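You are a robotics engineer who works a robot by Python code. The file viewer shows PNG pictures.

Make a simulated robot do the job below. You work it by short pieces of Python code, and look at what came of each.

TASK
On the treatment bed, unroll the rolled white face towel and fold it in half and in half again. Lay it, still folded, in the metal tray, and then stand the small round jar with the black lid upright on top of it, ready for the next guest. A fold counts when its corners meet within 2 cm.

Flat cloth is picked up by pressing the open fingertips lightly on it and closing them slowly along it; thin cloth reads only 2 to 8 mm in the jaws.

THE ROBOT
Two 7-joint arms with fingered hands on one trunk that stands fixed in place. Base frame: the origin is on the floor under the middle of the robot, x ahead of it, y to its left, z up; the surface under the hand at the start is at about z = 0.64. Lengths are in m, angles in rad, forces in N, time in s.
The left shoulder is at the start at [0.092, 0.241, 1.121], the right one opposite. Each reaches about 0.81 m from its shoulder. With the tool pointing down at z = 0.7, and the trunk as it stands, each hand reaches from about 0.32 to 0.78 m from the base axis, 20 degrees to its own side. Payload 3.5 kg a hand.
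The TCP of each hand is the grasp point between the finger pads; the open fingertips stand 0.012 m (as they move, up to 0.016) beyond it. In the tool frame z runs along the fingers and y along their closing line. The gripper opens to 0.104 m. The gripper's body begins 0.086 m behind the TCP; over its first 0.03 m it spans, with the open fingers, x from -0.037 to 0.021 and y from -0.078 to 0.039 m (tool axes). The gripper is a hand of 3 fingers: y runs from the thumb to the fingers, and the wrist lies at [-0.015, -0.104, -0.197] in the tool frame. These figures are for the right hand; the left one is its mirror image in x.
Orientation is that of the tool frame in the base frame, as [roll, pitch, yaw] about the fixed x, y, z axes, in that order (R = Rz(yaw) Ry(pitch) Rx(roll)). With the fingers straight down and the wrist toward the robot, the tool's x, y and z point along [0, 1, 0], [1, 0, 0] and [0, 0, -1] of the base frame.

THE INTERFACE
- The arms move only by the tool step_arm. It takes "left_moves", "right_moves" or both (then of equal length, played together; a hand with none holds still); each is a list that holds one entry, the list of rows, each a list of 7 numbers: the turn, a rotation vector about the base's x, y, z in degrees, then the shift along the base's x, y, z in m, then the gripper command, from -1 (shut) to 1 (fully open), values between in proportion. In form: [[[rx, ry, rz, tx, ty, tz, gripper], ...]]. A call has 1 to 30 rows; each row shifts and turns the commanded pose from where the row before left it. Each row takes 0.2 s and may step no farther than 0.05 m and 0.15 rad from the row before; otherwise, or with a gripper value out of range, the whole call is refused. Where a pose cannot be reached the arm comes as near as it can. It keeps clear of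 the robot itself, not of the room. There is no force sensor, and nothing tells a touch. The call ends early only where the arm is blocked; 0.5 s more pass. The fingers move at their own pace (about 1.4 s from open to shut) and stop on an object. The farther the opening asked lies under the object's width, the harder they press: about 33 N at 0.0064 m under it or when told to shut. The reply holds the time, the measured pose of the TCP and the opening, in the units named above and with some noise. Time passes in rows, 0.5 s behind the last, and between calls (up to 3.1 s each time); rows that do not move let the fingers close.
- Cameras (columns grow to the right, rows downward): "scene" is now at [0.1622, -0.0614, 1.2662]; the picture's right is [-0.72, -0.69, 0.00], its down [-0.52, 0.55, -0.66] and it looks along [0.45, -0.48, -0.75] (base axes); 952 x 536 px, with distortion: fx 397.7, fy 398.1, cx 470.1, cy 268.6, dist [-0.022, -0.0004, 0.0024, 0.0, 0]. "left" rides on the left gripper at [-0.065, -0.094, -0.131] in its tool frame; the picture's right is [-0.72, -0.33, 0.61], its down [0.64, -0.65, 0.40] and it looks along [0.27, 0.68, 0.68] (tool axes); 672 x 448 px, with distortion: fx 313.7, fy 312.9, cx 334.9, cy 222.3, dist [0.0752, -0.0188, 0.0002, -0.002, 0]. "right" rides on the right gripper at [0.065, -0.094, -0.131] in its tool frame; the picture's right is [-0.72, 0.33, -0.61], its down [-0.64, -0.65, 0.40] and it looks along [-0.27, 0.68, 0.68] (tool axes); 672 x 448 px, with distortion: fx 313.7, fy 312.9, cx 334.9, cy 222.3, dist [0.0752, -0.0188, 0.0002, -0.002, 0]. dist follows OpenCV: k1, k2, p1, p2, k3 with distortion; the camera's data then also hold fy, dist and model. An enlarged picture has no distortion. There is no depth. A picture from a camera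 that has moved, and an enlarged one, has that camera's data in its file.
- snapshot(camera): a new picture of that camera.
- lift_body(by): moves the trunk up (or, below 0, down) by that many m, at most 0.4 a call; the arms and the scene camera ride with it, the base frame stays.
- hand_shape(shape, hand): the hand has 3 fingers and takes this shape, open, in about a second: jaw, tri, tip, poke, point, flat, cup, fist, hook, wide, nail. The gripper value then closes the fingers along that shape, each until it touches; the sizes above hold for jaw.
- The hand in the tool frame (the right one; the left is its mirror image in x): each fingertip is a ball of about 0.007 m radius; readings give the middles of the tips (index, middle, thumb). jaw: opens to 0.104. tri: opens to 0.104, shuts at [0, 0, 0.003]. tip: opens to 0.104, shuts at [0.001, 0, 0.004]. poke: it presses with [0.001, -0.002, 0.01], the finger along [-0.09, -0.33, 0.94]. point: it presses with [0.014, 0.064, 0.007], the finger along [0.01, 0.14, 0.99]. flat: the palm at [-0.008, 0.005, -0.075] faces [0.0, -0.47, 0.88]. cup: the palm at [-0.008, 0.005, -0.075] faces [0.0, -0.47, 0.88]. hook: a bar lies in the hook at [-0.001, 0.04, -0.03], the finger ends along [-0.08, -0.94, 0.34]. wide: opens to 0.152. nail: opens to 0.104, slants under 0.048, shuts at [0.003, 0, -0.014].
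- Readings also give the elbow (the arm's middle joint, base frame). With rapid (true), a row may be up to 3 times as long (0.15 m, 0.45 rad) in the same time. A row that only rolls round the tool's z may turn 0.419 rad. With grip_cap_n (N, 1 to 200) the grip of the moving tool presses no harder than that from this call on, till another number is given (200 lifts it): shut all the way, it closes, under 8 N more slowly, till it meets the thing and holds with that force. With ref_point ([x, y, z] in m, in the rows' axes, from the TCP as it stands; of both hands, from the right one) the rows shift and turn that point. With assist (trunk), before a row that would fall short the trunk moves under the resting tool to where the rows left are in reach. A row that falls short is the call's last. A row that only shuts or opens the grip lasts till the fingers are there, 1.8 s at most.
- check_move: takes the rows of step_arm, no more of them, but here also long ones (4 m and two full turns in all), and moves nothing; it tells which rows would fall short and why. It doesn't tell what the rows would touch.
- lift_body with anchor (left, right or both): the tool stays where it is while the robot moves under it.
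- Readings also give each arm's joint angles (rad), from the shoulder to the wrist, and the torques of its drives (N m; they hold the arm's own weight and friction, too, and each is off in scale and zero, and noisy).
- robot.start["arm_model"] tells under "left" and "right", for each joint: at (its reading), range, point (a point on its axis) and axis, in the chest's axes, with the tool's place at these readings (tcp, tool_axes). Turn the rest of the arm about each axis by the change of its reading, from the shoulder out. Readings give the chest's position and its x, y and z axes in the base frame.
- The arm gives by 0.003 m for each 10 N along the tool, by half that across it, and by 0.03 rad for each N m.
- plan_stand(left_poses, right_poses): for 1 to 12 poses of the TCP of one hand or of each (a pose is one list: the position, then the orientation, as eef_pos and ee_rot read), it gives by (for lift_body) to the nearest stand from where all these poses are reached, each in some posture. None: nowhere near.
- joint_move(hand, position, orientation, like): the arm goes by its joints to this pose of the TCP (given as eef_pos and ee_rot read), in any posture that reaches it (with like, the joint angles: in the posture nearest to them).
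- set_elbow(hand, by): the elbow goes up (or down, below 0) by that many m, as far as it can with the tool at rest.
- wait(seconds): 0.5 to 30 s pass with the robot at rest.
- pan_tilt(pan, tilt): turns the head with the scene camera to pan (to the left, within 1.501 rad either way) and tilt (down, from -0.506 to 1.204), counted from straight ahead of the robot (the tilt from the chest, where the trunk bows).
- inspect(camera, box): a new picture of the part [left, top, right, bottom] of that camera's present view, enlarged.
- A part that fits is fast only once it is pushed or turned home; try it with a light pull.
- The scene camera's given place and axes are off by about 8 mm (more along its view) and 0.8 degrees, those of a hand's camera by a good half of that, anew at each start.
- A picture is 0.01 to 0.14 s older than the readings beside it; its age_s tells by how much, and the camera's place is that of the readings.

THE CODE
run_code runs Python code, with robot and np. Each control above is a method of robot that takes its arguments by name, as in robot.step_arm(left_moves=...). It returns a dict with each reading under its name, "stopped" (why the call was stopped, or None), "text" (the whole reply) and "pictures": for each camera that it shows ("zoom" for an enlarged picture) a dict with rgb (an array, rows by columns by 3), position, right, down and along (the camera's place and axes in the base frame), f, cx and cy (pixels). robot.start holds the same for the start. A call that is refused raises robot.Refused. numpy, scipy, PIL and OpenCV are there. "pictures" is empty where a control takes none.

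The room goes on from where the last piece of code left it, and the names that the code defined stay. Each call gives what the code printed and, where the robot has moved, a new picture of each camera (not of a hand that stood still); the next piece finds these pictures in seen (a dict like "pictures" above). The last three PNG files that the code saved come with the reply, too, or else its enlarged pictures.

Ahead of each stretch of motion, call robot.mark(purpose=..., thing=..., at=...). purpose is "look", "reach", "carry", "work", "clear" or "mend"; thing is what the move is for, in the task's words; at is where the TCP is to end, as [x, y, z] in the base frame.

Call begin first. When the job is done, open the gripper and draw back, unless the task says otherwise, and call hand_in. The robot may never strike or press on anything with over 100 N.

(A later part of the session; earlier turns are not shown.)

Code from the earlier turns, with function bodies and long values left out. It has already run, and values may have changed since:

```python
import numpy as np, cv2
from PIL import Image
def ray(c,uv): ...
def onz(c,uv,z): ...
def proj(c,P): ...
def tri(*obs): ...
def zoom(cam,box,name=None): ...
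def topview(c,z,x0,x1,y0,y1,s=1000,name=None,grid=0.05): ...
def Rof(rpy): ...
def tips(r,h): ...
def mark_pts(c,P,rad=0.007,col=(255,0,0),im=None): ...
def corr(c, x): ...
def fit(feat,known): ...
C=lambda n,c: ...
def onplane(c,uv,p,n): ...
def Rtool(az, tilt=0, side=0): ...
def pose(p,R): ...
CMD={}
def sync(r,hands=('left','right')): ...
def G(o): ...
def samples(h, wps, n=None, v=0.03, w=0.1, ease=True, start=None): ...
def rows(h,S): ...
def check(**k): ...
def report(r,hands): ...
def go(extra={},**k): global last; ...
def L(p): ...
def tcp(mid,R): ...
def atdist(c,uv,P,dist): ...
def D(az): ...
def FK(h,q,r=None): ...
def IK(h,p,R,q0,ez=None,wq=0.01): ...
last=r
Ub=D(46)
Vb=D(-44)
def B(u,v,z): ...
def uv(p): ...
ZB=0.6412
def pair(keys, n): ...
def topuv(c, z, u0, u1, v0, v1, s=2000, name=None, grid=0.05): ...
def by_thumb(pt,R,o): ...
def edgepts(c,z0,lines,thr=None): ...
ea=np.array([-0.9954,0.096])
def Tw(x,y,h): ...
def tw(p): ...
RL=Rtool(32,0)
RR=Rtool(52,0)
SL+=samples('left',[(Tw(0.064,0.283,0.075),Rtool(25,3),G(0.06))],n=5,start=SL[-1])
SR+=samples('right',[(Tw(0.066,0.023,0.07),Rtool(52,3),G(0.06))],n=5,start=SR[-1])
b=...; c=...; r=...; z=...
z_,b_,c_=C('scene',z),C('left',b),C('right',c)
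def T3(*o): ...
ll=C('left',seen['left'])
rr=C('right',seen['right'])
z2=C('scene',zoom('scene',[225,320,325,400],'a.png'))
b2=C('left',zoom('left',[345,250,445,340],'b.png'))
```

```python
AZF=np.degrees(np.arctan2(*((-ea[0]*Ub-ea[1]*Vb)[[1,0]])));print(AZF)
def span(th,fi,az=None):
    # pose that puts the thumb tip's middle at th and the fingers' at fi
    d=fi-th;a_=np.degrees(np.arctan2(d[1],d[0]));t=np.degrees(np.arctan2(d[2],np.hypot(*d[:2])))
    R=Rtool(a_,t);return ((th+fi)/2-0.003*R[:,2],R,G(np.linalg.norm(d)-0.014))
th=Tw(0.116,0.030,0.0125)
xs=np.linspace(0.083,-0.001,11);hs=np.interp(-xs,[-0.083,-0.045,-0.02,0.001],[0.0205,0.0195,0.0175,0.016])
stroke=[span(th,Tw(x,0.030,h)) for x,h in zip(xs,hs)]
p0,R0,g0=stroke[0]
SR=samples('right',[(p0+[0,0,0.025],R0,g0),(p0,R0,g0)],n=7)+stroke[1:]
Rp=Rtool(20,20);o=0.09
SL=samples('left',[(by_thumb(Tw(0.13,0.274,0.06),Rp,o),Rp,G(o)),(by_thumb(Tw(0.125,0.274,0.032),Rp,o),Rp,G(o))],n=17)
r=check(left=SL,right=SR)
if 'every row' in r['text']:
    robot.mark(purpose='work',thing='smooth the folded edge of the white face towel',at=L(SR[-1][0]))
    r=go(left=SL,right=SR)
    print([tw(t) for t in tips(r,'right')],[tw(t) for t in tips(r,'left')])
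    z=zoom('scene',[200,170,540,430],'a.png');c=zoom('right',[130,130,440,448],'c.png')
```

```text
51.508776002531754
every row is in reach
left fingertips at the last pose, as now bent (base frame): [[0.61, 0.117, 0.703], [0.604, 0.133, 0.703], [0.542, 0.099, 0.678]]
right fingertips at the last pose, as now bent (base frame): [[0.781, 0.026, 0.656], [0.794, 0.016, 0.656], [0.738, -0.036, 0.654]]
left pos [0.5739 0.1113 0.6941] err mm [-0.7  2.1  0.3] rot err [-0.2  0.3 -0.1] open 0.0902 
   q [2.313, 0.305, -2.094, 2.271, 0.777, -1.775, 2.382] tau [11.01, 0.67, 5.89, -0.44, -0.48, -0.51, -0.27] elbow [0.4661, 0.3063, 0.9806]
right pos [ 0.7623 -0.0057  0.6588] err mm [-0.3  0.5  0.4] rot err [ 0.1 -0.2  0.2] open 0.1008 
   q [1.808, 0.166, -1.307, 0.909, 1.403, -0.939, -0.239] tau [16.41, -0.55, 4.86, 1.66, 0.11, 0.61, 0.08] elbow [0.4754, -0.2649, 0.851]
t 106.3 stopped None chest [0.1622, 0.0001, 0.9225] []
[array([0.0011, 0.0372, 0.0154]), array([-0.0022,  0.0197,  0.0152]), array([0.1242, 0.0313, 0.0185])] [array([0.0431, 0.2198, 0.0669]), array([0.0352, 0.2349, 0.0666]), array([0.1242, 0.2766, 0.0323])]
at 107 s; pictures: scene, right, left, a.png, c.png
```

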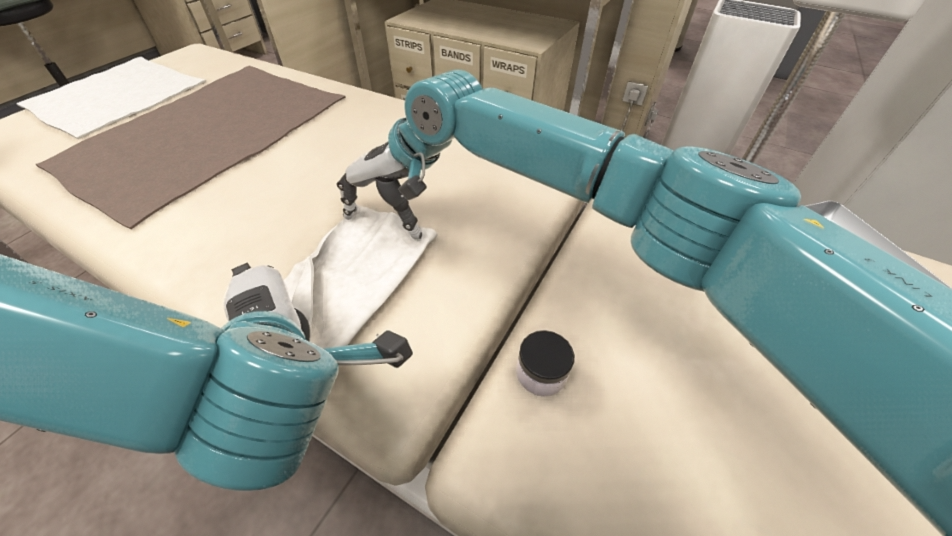

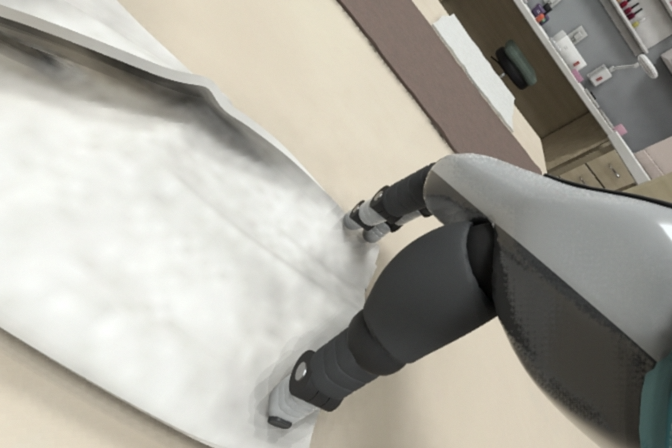

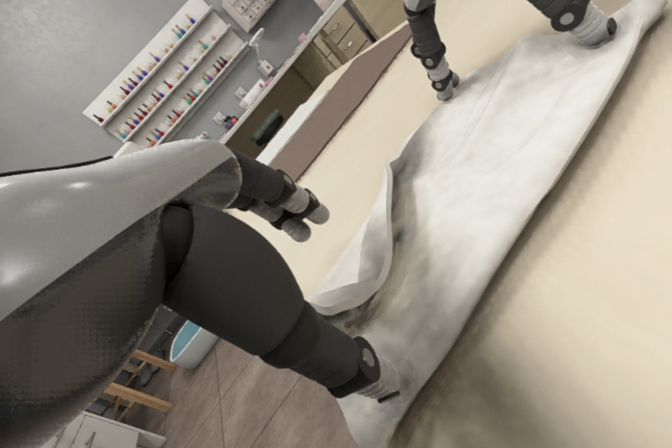

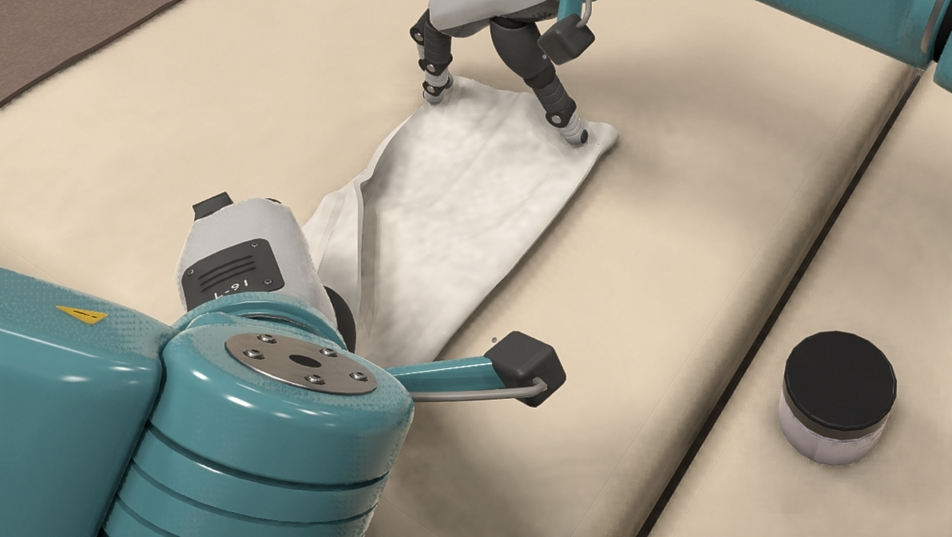

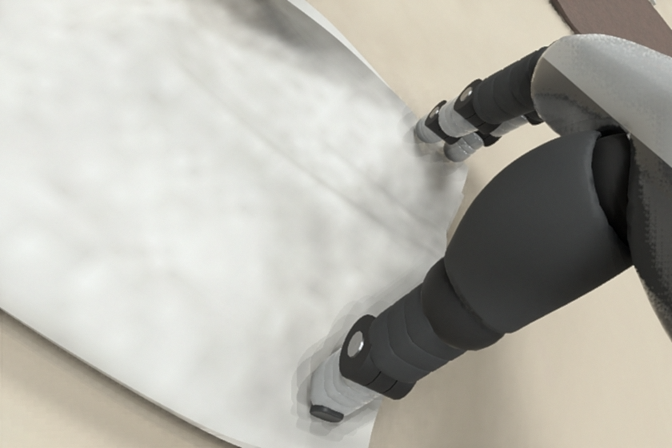

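```python
Rp=Rtool(20,20);o=0.09
w=[(by_thumb(Tw(*q),Rp,o),Rp,G(o)) for q in[(0.085,0.272,0.031),(0.052,0.270,0.031),(0.025,0.268,0.022),(0.006,0.268,0.017)]]
S=samples('left',w,n=11)
r=check(left=S)
if 'every row' in r['text']:
    robot.mark(purpose='work',thing='smooth the folded edge of the white face towel',at=L(S[-1][0]))
    r=go(left=S);print([tw(t) for t in tips(r,'left')])
    z=zoom('scene',[170,170,510,430],'a.png');b=zoom('left',[290,200,620,448],'b.png');c=zoom('right',[0,0,400,270],'c.png')
```

```text
every row is in reach
left fingertips at the last pose, as now bent (base frame): [[0.702, 0.211, 0.693], [0.695, 0.227, 0.692], [0.607, 0.183, 0.658]]
left pos [0.6522 0.2001 0.6801] err mm [-1.2  1.5  1.3] rot err [-0.2  0.3 -0.1] open 0.0902 
   q [2.297, 0.62, -2.185, 2.121, 0.557, -1.468, 2.11] tau [11.39, 0.63, 5.71, -0.46, -0.38, -0.42, -0.33] elbow [0.4351, 0.3951, 0.9657]
t 109.8 stopped None chest [0.161, -0.0003, 0.9228] []
[array([-0.0752,  0.2138,  0.0528]), array([-0.0837,  0.228 ,  0.0528]), array([0.0059, 0.2706, 0.0183])]
at 110 s; pictures: scene, left, a.png, b.png, c.png
```

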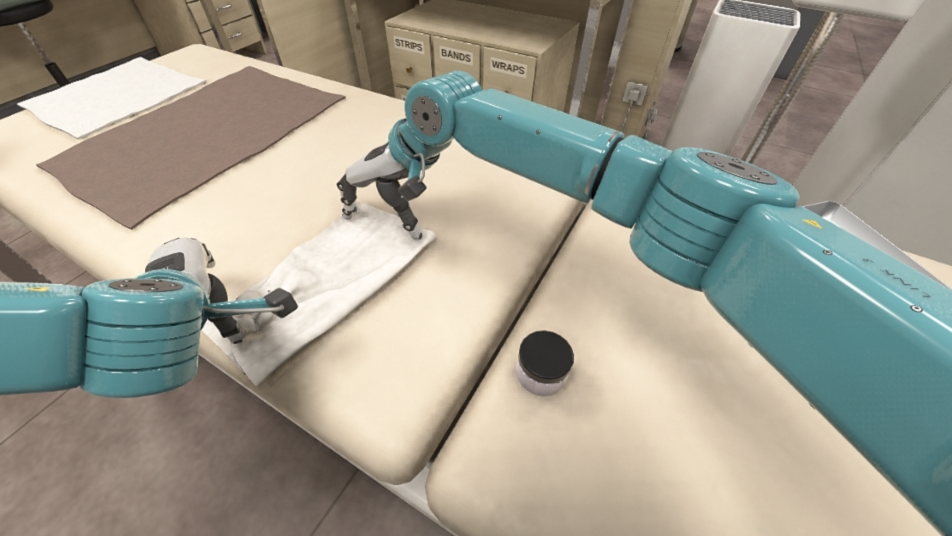

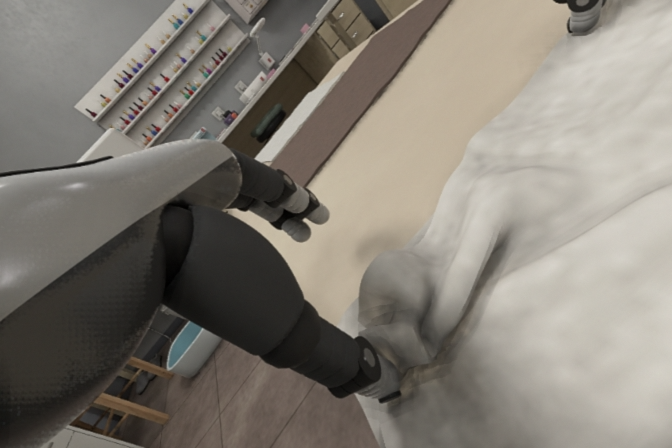

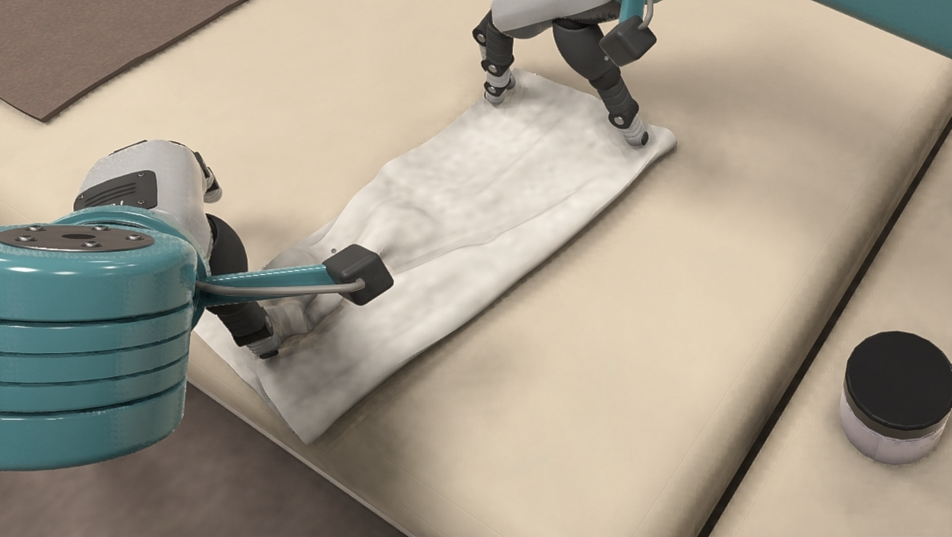

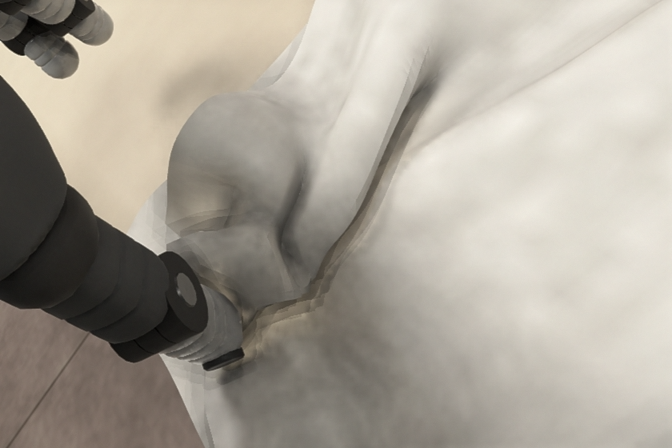

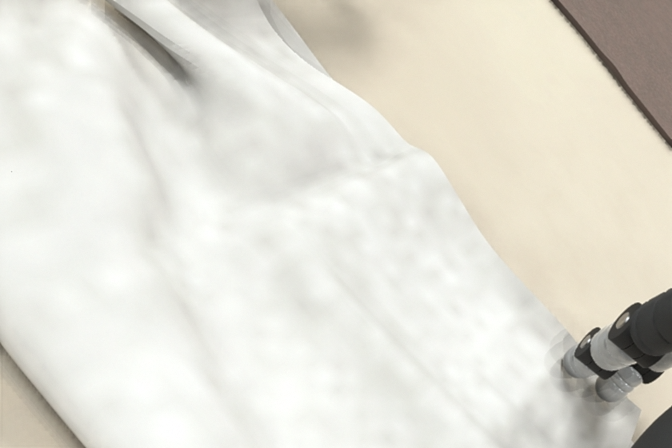

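```python
p,R,g=CMD['left']
S=samples('left',[(p+[-0.012,-0.012,0.04],R,g),(B(0.30,-0.015,ZB+0.095),Rtool(-35,12),G(0.06))],n=12)
r=check(left=S)
if 'every row' in r['text']:
    robot.mark(purpose='mend',thing='near corner of the white face towel',at=L(S[-1][0]))
    r=go(left=S)
    z=zoom('scene',[170,170,510,430],'a.png');b=zoom('left',[290,130,620,400],'b.png');c=zoom('scene',[190,290,300,390],'c.png')
```

```text
every row is in reach
left fingertips at the last pose, as now bent (base frame): [[0.641, 0.196, 0.743], [0.65, 0.21, 0.743], [0.56, 0.26, 0.722]]
left pos [0.603  0.2306 0.7358] err mm [ 0.4  1.4 -0.4] rot err [-0.3  0.  -0.3] open 0.0585 
   q [2.498, 1.234, -2.129, 2.15, 1.283, -0.578, 0.464] tau [7.81, -2.92, 7.22, -0.76, 0.08, 0.73, -0.27] elbow [0.2929, 0.5175, 0.9556]
t 112.7 stopped None chest [0.1609, -0.0002, 0.9231] []
at 115 s; pictures: scene, right, left, a.png, b.png, c.png
```

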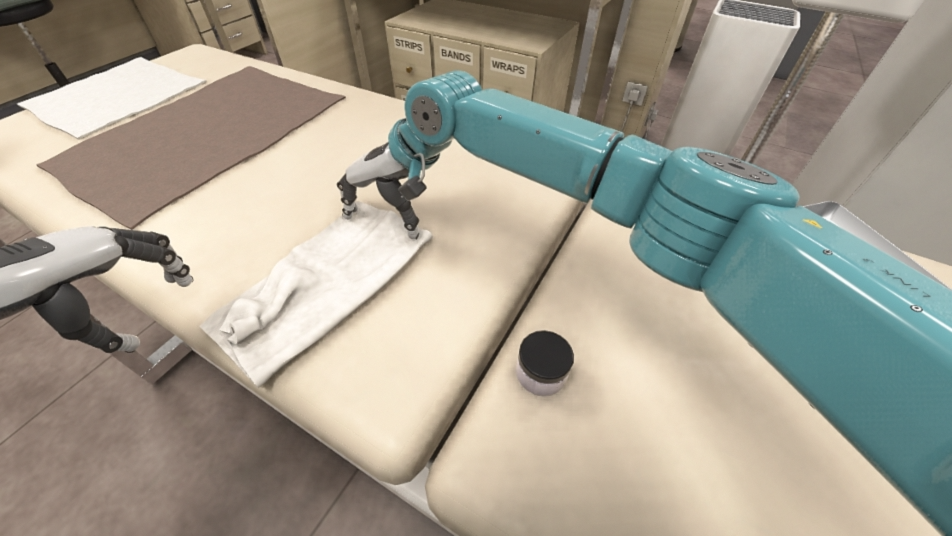

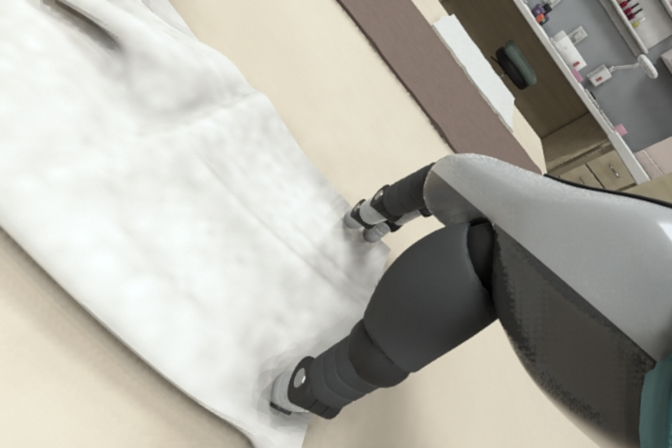

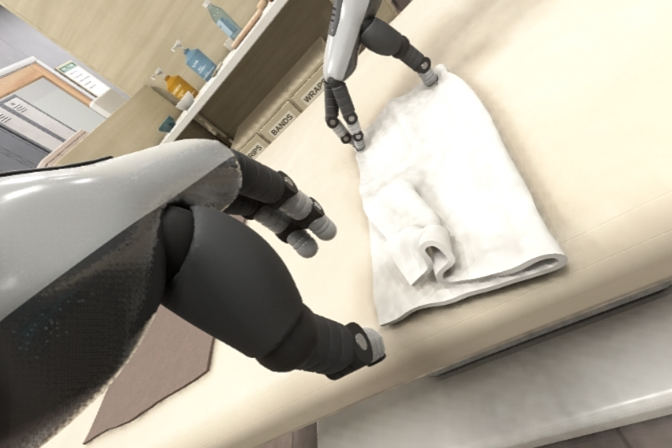

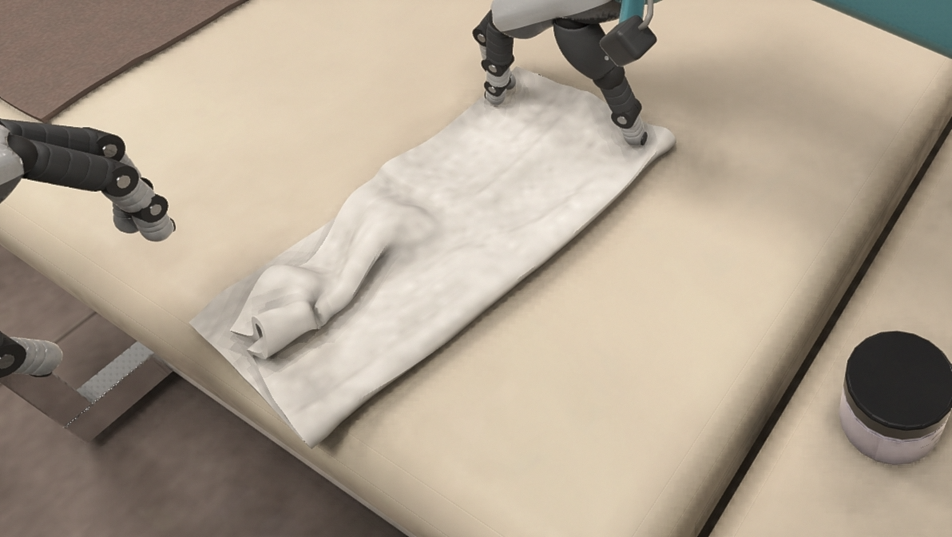

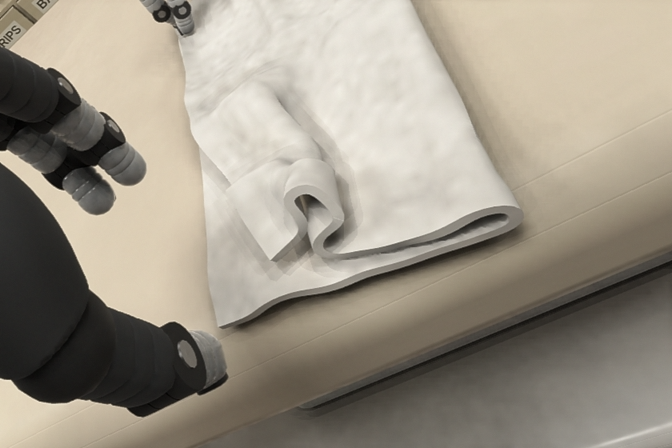

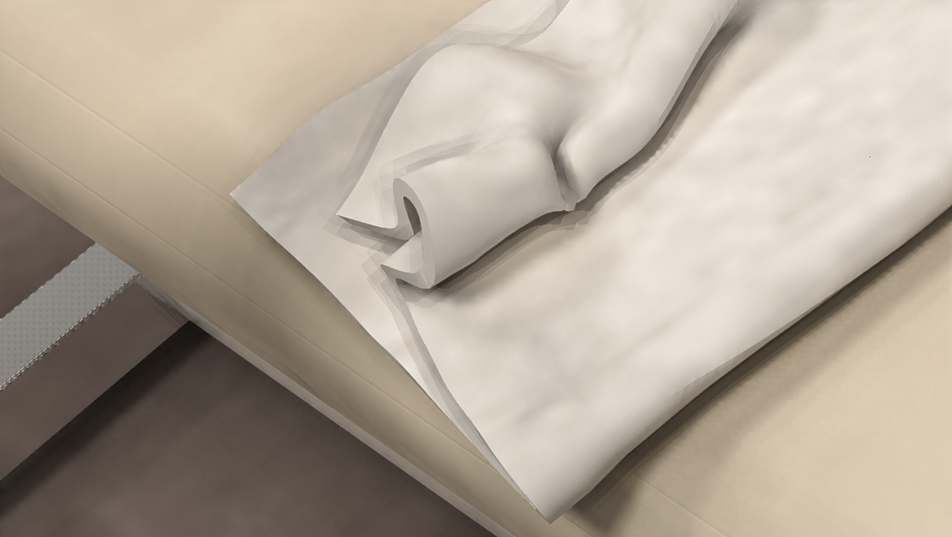

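```python
S9=dict(seen);print(last['right_opening'],robot.snapshot(camera='scene').get('right_opening'))
z_,c_=C('scene',z),C('scene',c);b2=C('left',zoom('left',[365,205,515,335],'a.png'));b_=C('left',b)
def U3(*o): P,er=tri(*o);return uv(P),er
print('K2',U3((c_,(231,193)),(b_,(217,327))));print('K4',U3((c_,(338,215)),(b_,(273,260))))
print('fold',U3((c_,(550,521)),(b_,(521,215))));print('crest',U3((c_,(400,179)),(b_,(303,184))))
print('back',U3((c_,(428,288)),(b_,(343,218))));print('valley',U3((c_,(382,264)),(b_,(312,248))))
topuv(z_,ZB+0.011,0.1,0.4,-0.05,0.35,s=2200,name='b.png');
```

```text
0.096 None
K2 (array([ 0.3384,  0.0109, -0.0003]), [0.0003, 0.0003])
K4 (array([0.2931, 0.0153, 0.0178]), [0.0003, 0.0003])
fold (array([ 0.205 , -0.0102,  0.0031]), [0.0001, 0.0001])
crest (array([0.2614, 0.0212, 0.0444]), [0.0022, 0.0022])
back (array([0.2565, 0.0119, 0.0224]), [0.0002, 0.0002])
valley (array([0.2753, 0.0118, 0.0162]), [0.0003, 0.0003])
at 118 s; pictures: a.png, b.png
```

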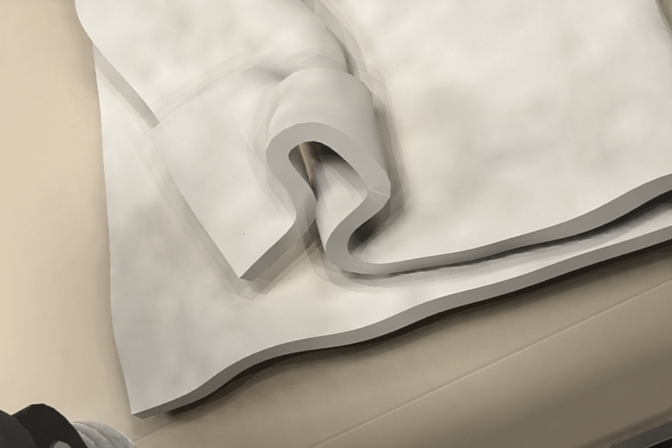

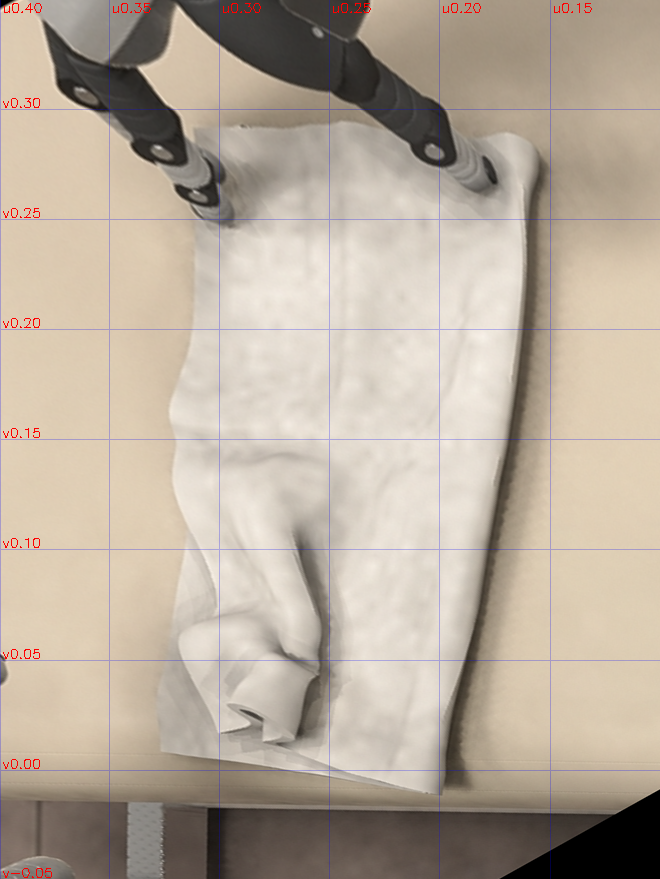

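```python
th0=B(0.242,0.034,ZB+0.0125);fi0=B(0.292,0.042,ZB+0.0145);fi1=B(0.331,0.041,ZB+0.0135);th1=B(0.217,0.031,ZB+0.012)
p0,R0,g0=span(th0,fi0)
SL=samples('left',[(p0+[0,0,0.05],R0,g0),(p0,R0,g0)],n=16)
p,R,g=CMD['right']
SR=samples('right',[(p+[0,0,0.03],R,g),(p+[-0.025,-0.05,0.075],Rtool(46,8),G(0.07))],n=16)
r=check(left=SL,right=SR)
if 'every row' in r['text']:
    robot.mark(purpose='mend',thing='near corner of the white face towel',at=L(p0))
    r=go(left=SL,right=SR);print([uv(t) for t in tips(r,'left')])
    z=zoom('scene',[170,170,510,430],'a.png');b=zoom('left',[260,170,500,400],'b.png');c=zoom('right',[100,50,400,330],'c.png')
```

```text
every row is in reach
left fingertips at the last pose, as now bent (base frame): [[0.65, 0.187, 0.655], [0.64, 0.201, 0.655], [0.587, 0.147, 0.653]]
right fingertips at the last pose, as now bent (base frame): [[0.772, -0.012, 0.737], [0.786, -0.022, 0.739], [0.699, -0.095, 0.725]]
left pos [0.6163 0.1708 0.657 ] err mm [-1.4  2.2 -0.7] rot err [-0.2 -0.1 -0.3] open 0.0365 
   q [2.217, 0.529, -1.99, 1.995, 0.986, -1.581, 2.182] tau [11.38, 0.77, 6.22, -0.46, -0.31, -0.08, -0.32] elbow [0.4521, 0.3675, 0.946]
right pos [ 0.7366 -0.0564  0.7331] err mm [-1.  -0.2 -0.3] rot err [-0.2  0.1  0.2] open 0.0697 
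   q [1.868, 0.473, -1.285, 1.384, 1.321, -0.963, 0.08] tau [15.43, -0.11, 6.61, 0.85, 0.13, 0.62, 0.03] elbow [0.4582, -0.3527, 0.8706]
t 124.0 stopped None chest [0.163, 0.0004, 0.9212] []
[array([0.2905, 0.0456, 0.0133]), array([0.2947, 0.0285, 0.0129]), array([0.2415, 0.0314, 0.0119])]
at 124 s; pictures: scene, right, left, a.png, b.png, c.png
```

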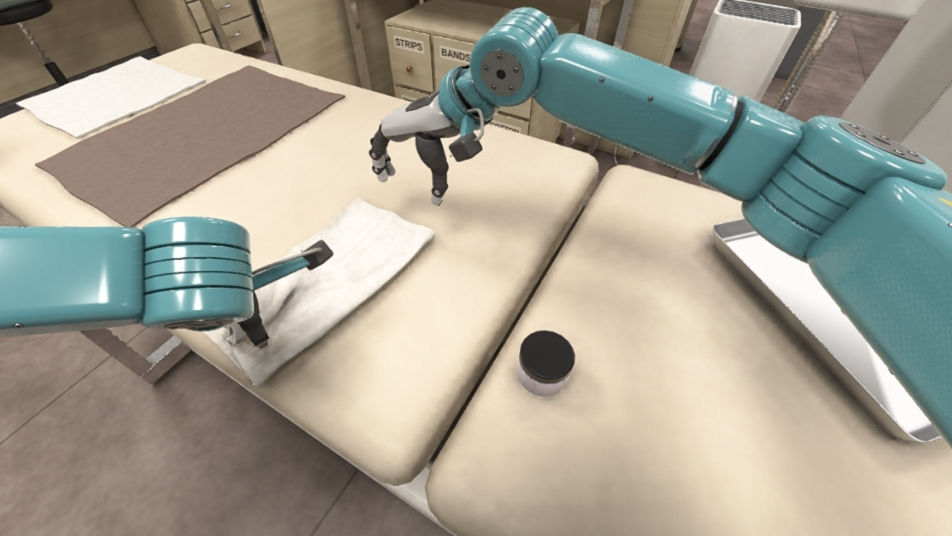

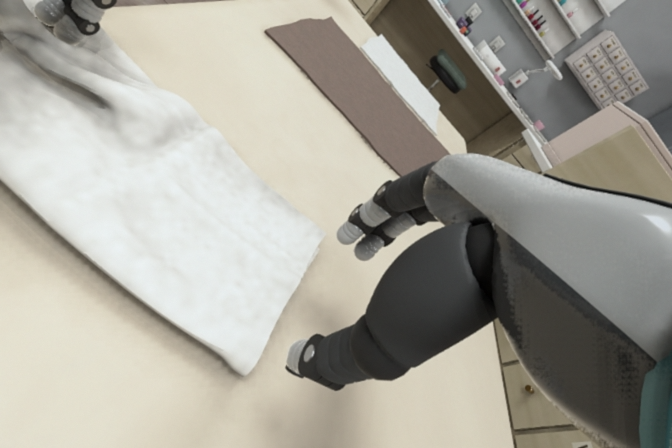

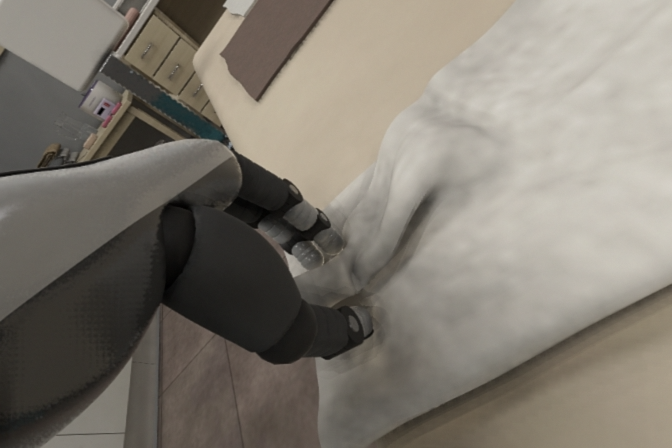

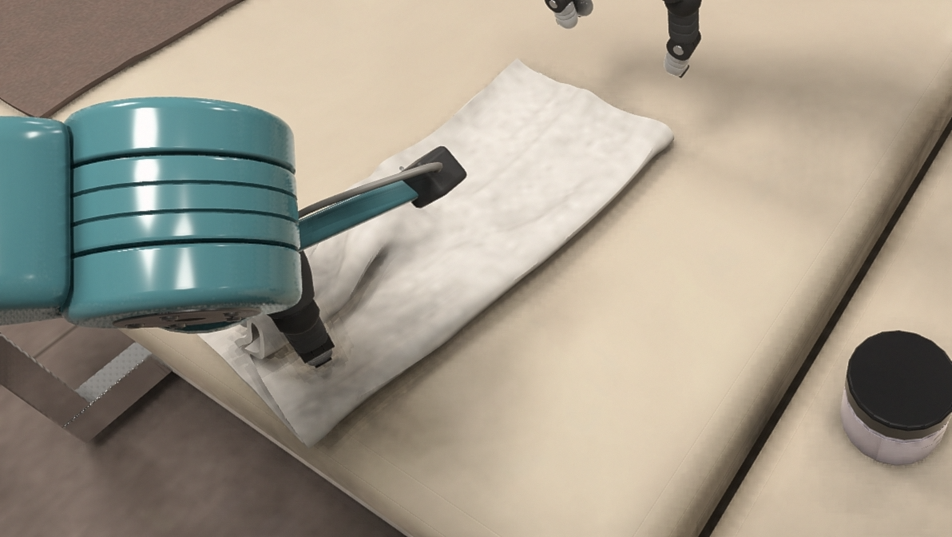

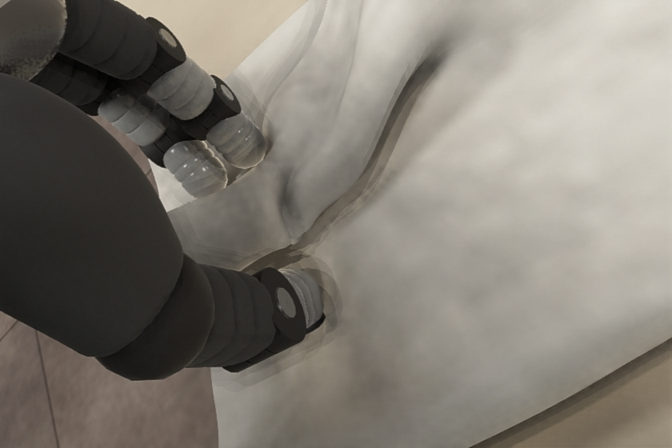

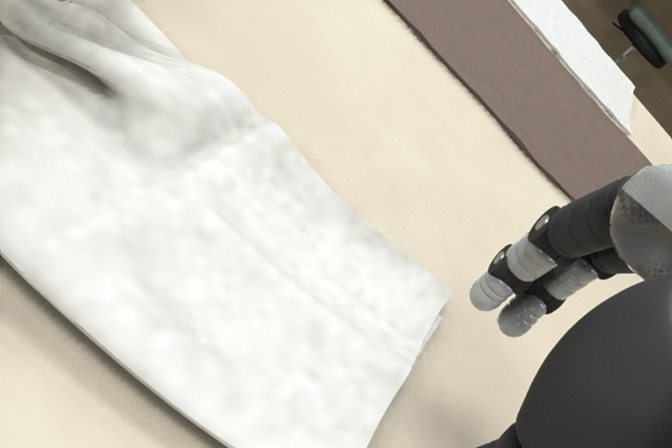

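```python
th0=B(0.242,0.034,ZB+0.0112);fi0=B(0.292,0.042,ZB+0.0125);fi1=B(0.330,0.042,ZB+0.012);th1=B(0.218,0.032,ZB+0.0112)
S=[span(th0,fi0)]+[span(th0,fi0+(fi1-fi0)*t) for t in np.linspace(0,1,7)[1:]]+[span(th0+(th1-th0)*t,fi1) for t in np.linspace(0,1,6)[1:]]
robot.mark(purpose='mend',thing='near corner of the white face towel',at=L(S[-1][0]))
r=go(left=S);print([uv(t) for t in tips(r,'left')])
z=zoom('scene',[170,170,510,430],'a.png');b=zoom('left',[260,170,560,448],'b.png');c=zoom('right',[0,0,300,200],'c.png')
```

```text
left pos [0.6206 0.175  0.6565] err mm [-1.3  0.6  0.7] rot err [-0.4  0.2 -0.1] open 0.0943 
   q [2.206, 0.527, -1.977, 1.934, 1.044, -1.573, 2.185] tau [12.03, 0.45, 6.45, -0.53, -0.37, -0.14, -0.31] elbow [0.4545, 0.3715, 0.9492]
t 127.0 stopped None chest [0.162, -0.0004, 0.9214] []
[array([0.3292, 0.0472, 0.0113]), array([0.331 , 0.0297, 0.0112]), array([0.215 , 0.0309, 0.0142])]
at 127 s; pictures: scene, left, a.png, b.png, c.png
```

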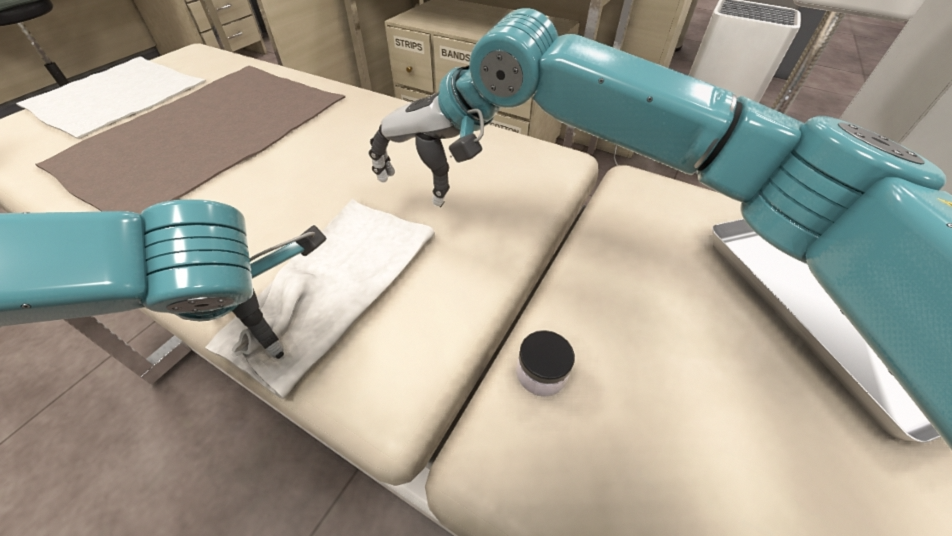

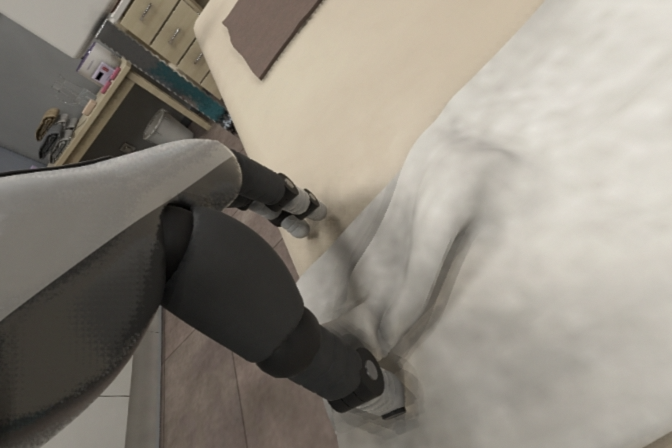

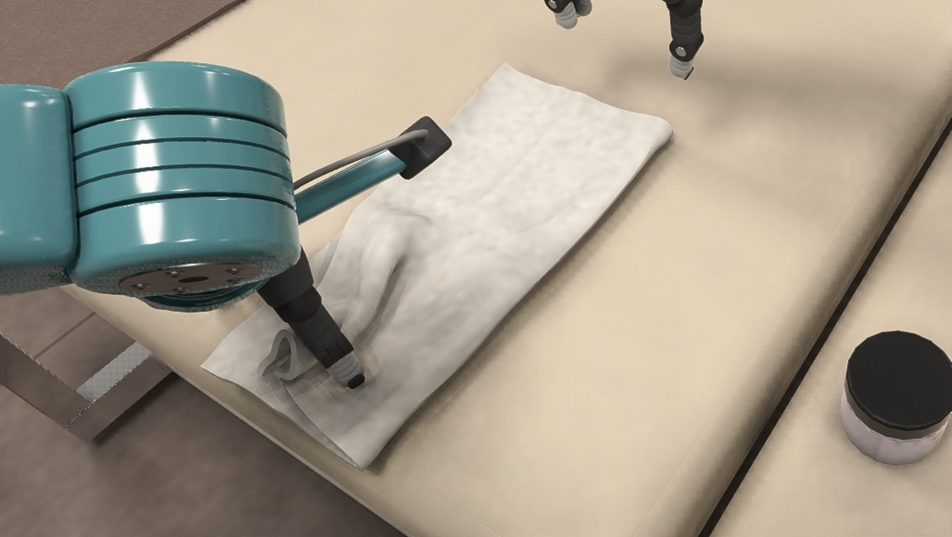

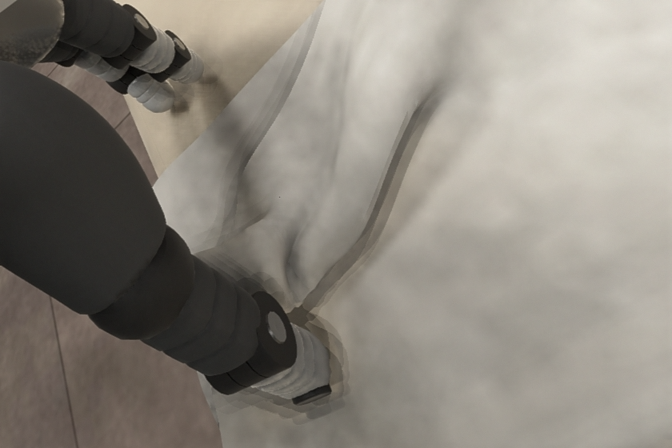

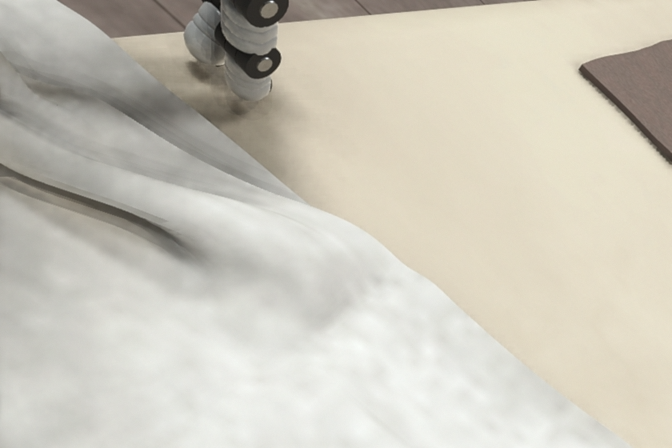

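```python
p,R,g=CMD['left']
S=samples('left',[(p+[0,0,0.045],R,g),(B(0.295,-0.005,ZB+0.075),Rtool(-55,10),G(0.06))],n=20)
r=check(left=S)
if 'every row' in r['text']:
    robot.mark(purpose='mend',thing='near corner of the white face towel',at=L(S[-1][0]))
    r=go(left=S)
    z=zoom('scene',[170,170,510,430],'a.png');c=zoom('scene',[205,305,305,390],'c.png')
```

```text
every row is in reach
left fingertips at the last pose, as now bent (base frame): [[0.633, 0.171, 0.722], [0.646, 0.18, 0.722], [0.573, 0.268, 0.705]]
left pos [0.6057 0.2189 0.7171] err mm [-0.6  0.2  0.9] rot err [-0.2  0.2 -0.2] open 0.0615 
   q [2.332, 1.154, -2.023, 1.934, 1.92, -0.576, -0.396] tau [9.71, -1.18, 7.38, -0.39, 0.28, 0.67, -0.22] elbow [0.3189, 0.506, 0.9511]
t 131.6 stopped None chest [0.1593, 0.0007, 0.927] []
at 132 s; pictures: scene, left, a.png, c.png
```

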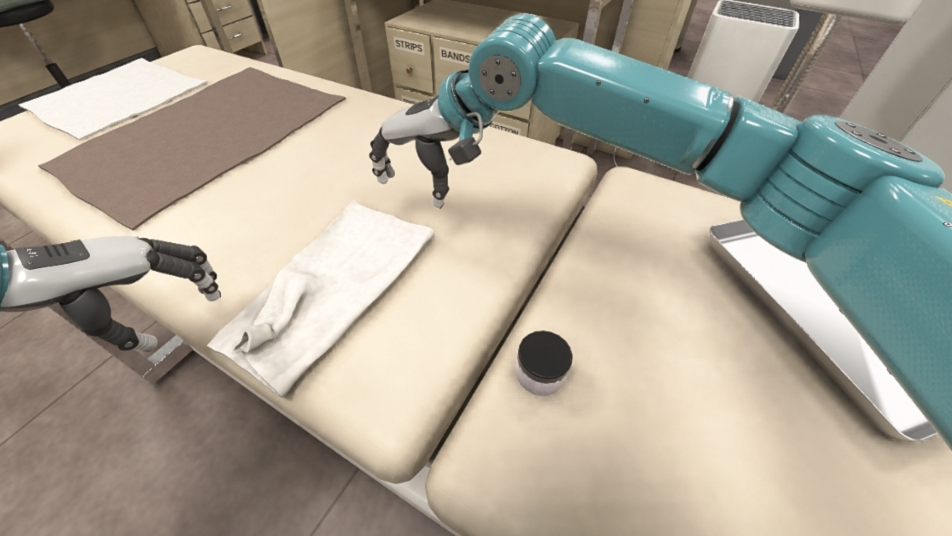

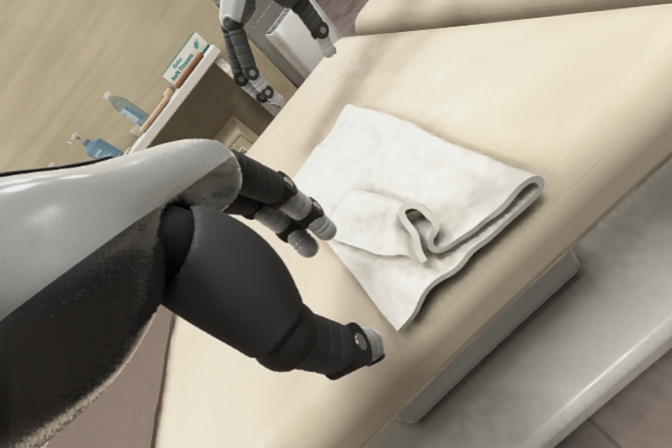

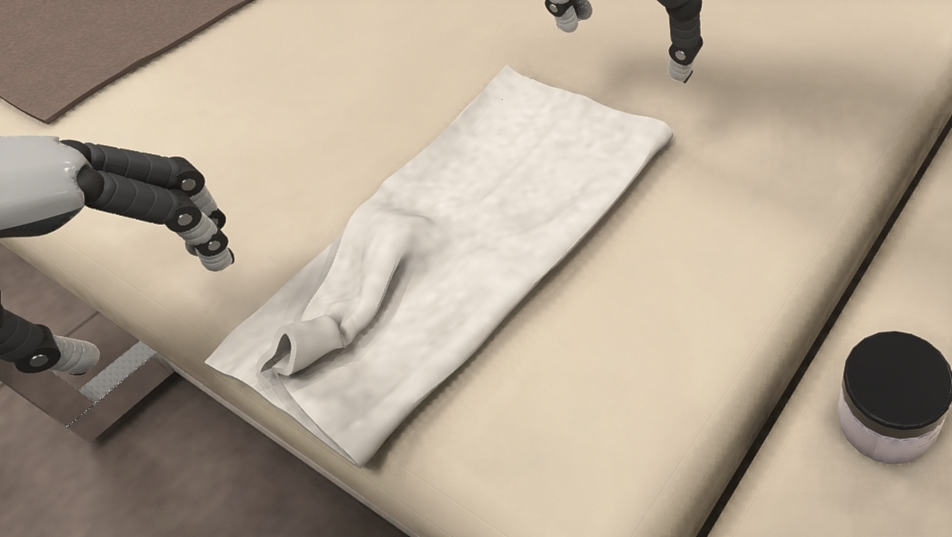

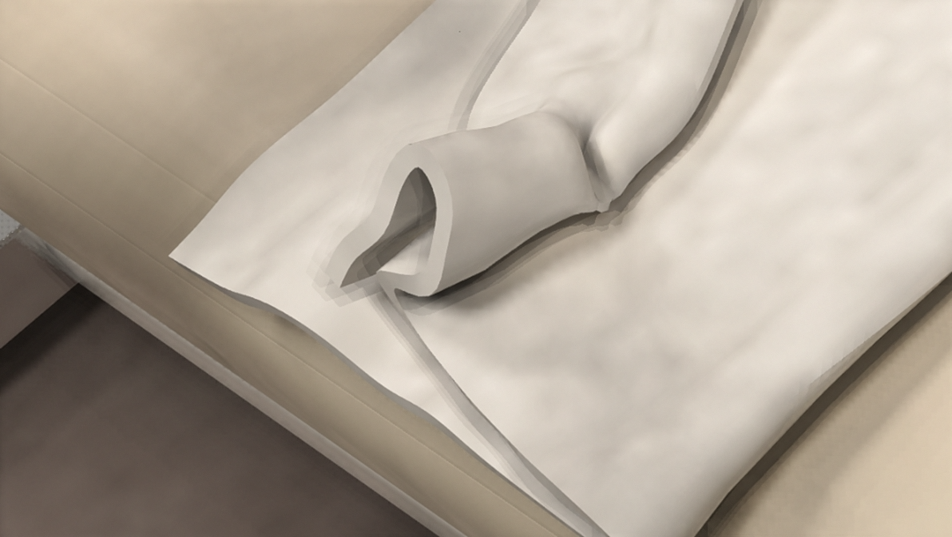

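```python
b=zoom('left',[345,175,465,280],'a.png');d=zoom('scene',[245,305,295,350],'b.png');e=zoom('right',[0,0,130,130],'c.png')
b_,c_,z_=C('left',b),C('scene',c),C('scene',z);ll=C('left',seen['left'])
print('K2',U3((c_,(169,256)),(ll,(399,331))));print('K4',U3((c_,(335,285)),(ll,(423,263))))
print('fold',U3((z_,(360,466)),(ll,(543,184))));print('crest',U3((c_,(415,143)),(ll,(403,207))))
print('back',U3((c_,(428,295)),(ll,(439,227))));print('valley',U3((c_,(378,272)),(ll,(428,250))))
print('pucker',uv(onz(c_,(603,208),ZB+0.014)))
```

```text
K2 (array([ 0.3059, -0.0048,  0.0002]), [0.0008, 0.0008])
K4 (array([0.2598, 0.0048, 0.0163]), [0.0005, 0.0005])
fold (array([ 0.175 , -0.0061,  0.0022]), [0.0006, 0.0006])
crest (array([0.242 , 0.0245, 0.0474]), [0.0015, 0.0015])
back (array([0.2357, 0.0097, 0.0244]), [0.0002, 0.0002])
valley (array([0.2519, 0.0091, 0.0185]), [0.0009, 0.0009])
pucker [0.2306 0.0409 0.014 ]
at 132 s; pictures: a.png, b.png, c.png
```

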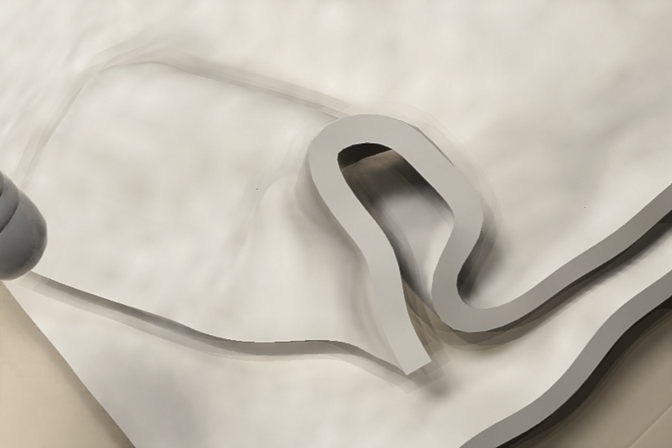

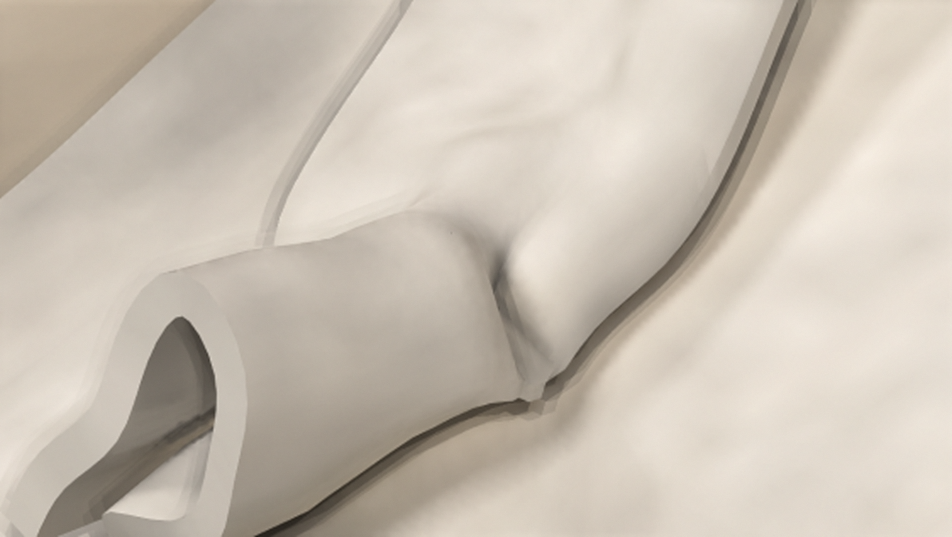

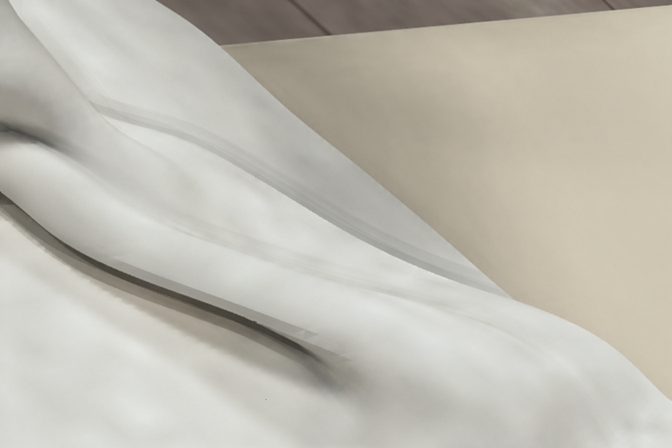

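```python
RL=Rtool(-32,12);M=B(0.2485,0.033,ZB+0.0385);pL=tcp(M,RL)
SL=samples('left',[(pL+[0,0.003,0.022],RL,G(0.06)),(pL,RL,G(0.06))],n=12)
RA=Rtool(62,22)
SR=samples('right',[(B(0.155,0.075,ZB+0.07),RA,G(0.01))],n=12)
r=check(left=SL,right=SR)
if 'every row' in r['text']:
    robot.mark(purpose='mend',thing='near corner of the white face towel',at=L(pL))
    r=go(left=SL,right=SR);print([uv(t) for t in tips(r,'left')])
    T=tips(r,'left');Me=B(0.2485,0.035,ZB+0.032)
    for cam,box,nm in(('left',[270,190,450,380],'a.png'),('scene',[190,290,310,390],'b.png'),('right',[250,130,430,280],'c.png')):
        q=C(cam,zoom(cam,box));im=mark_pts(q,T,col=(0,200,0));Image.fromarray(mark_pts(q,Me,rad=0.002,im=im)).save(nm)
```

```text
every row is in reach
left fingertips at the last pose, as now bent (base frame): [[0.629, 0.135, 0.687], [0.637, 0.15, 0.687], [0.569, 0.18, 0.672]]
right fingertips at the last pose, as now bent (base frame): [[0.58, 0.101, 0.723], [0.595, 0.093, 0.723], [0.548, 0.028, 0.692]]
left pos [0.5995 0.1603 0.6842] err mm [-1.2  1.1  1.1] rot err [-0.2  0.3 -0.1] open 0.0617 
   q [2.192, 1.016, -2.009, 2.187, 0.71, -0.672, 1.07] tau [9.6, -0.53, 7.08, 0.09, -0.2, 0.45, -0.3] elbow [0.3572, 0.483, 0.9389]
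right pos [0.5653 0.0638 0.7103] err mm [-1.3  1.4 -0.9] rot err [ 0.1  0.  -0.2] open 0.0089 
   q [1.609, 0.513, -1.326, 2.016, 0.826, -0.792, 0.496] tau [12.56, -0.3, 6.38, 1.49, -0.12, 0.81, 0.02] elbow [0.4314, -0.3631, 0.8143]
t 134.5 stopped None chest [0.1585, -0.0004, 0.9291] []
[array([0.2501, 0.0678, 0.0468]), array([0.2665, 0.0653, 0.0464]), array([ 0.2404, -0.0044,  0.0322])]
at 135 s; pictures: scene, right, left, a.png, b.png, c.png
```

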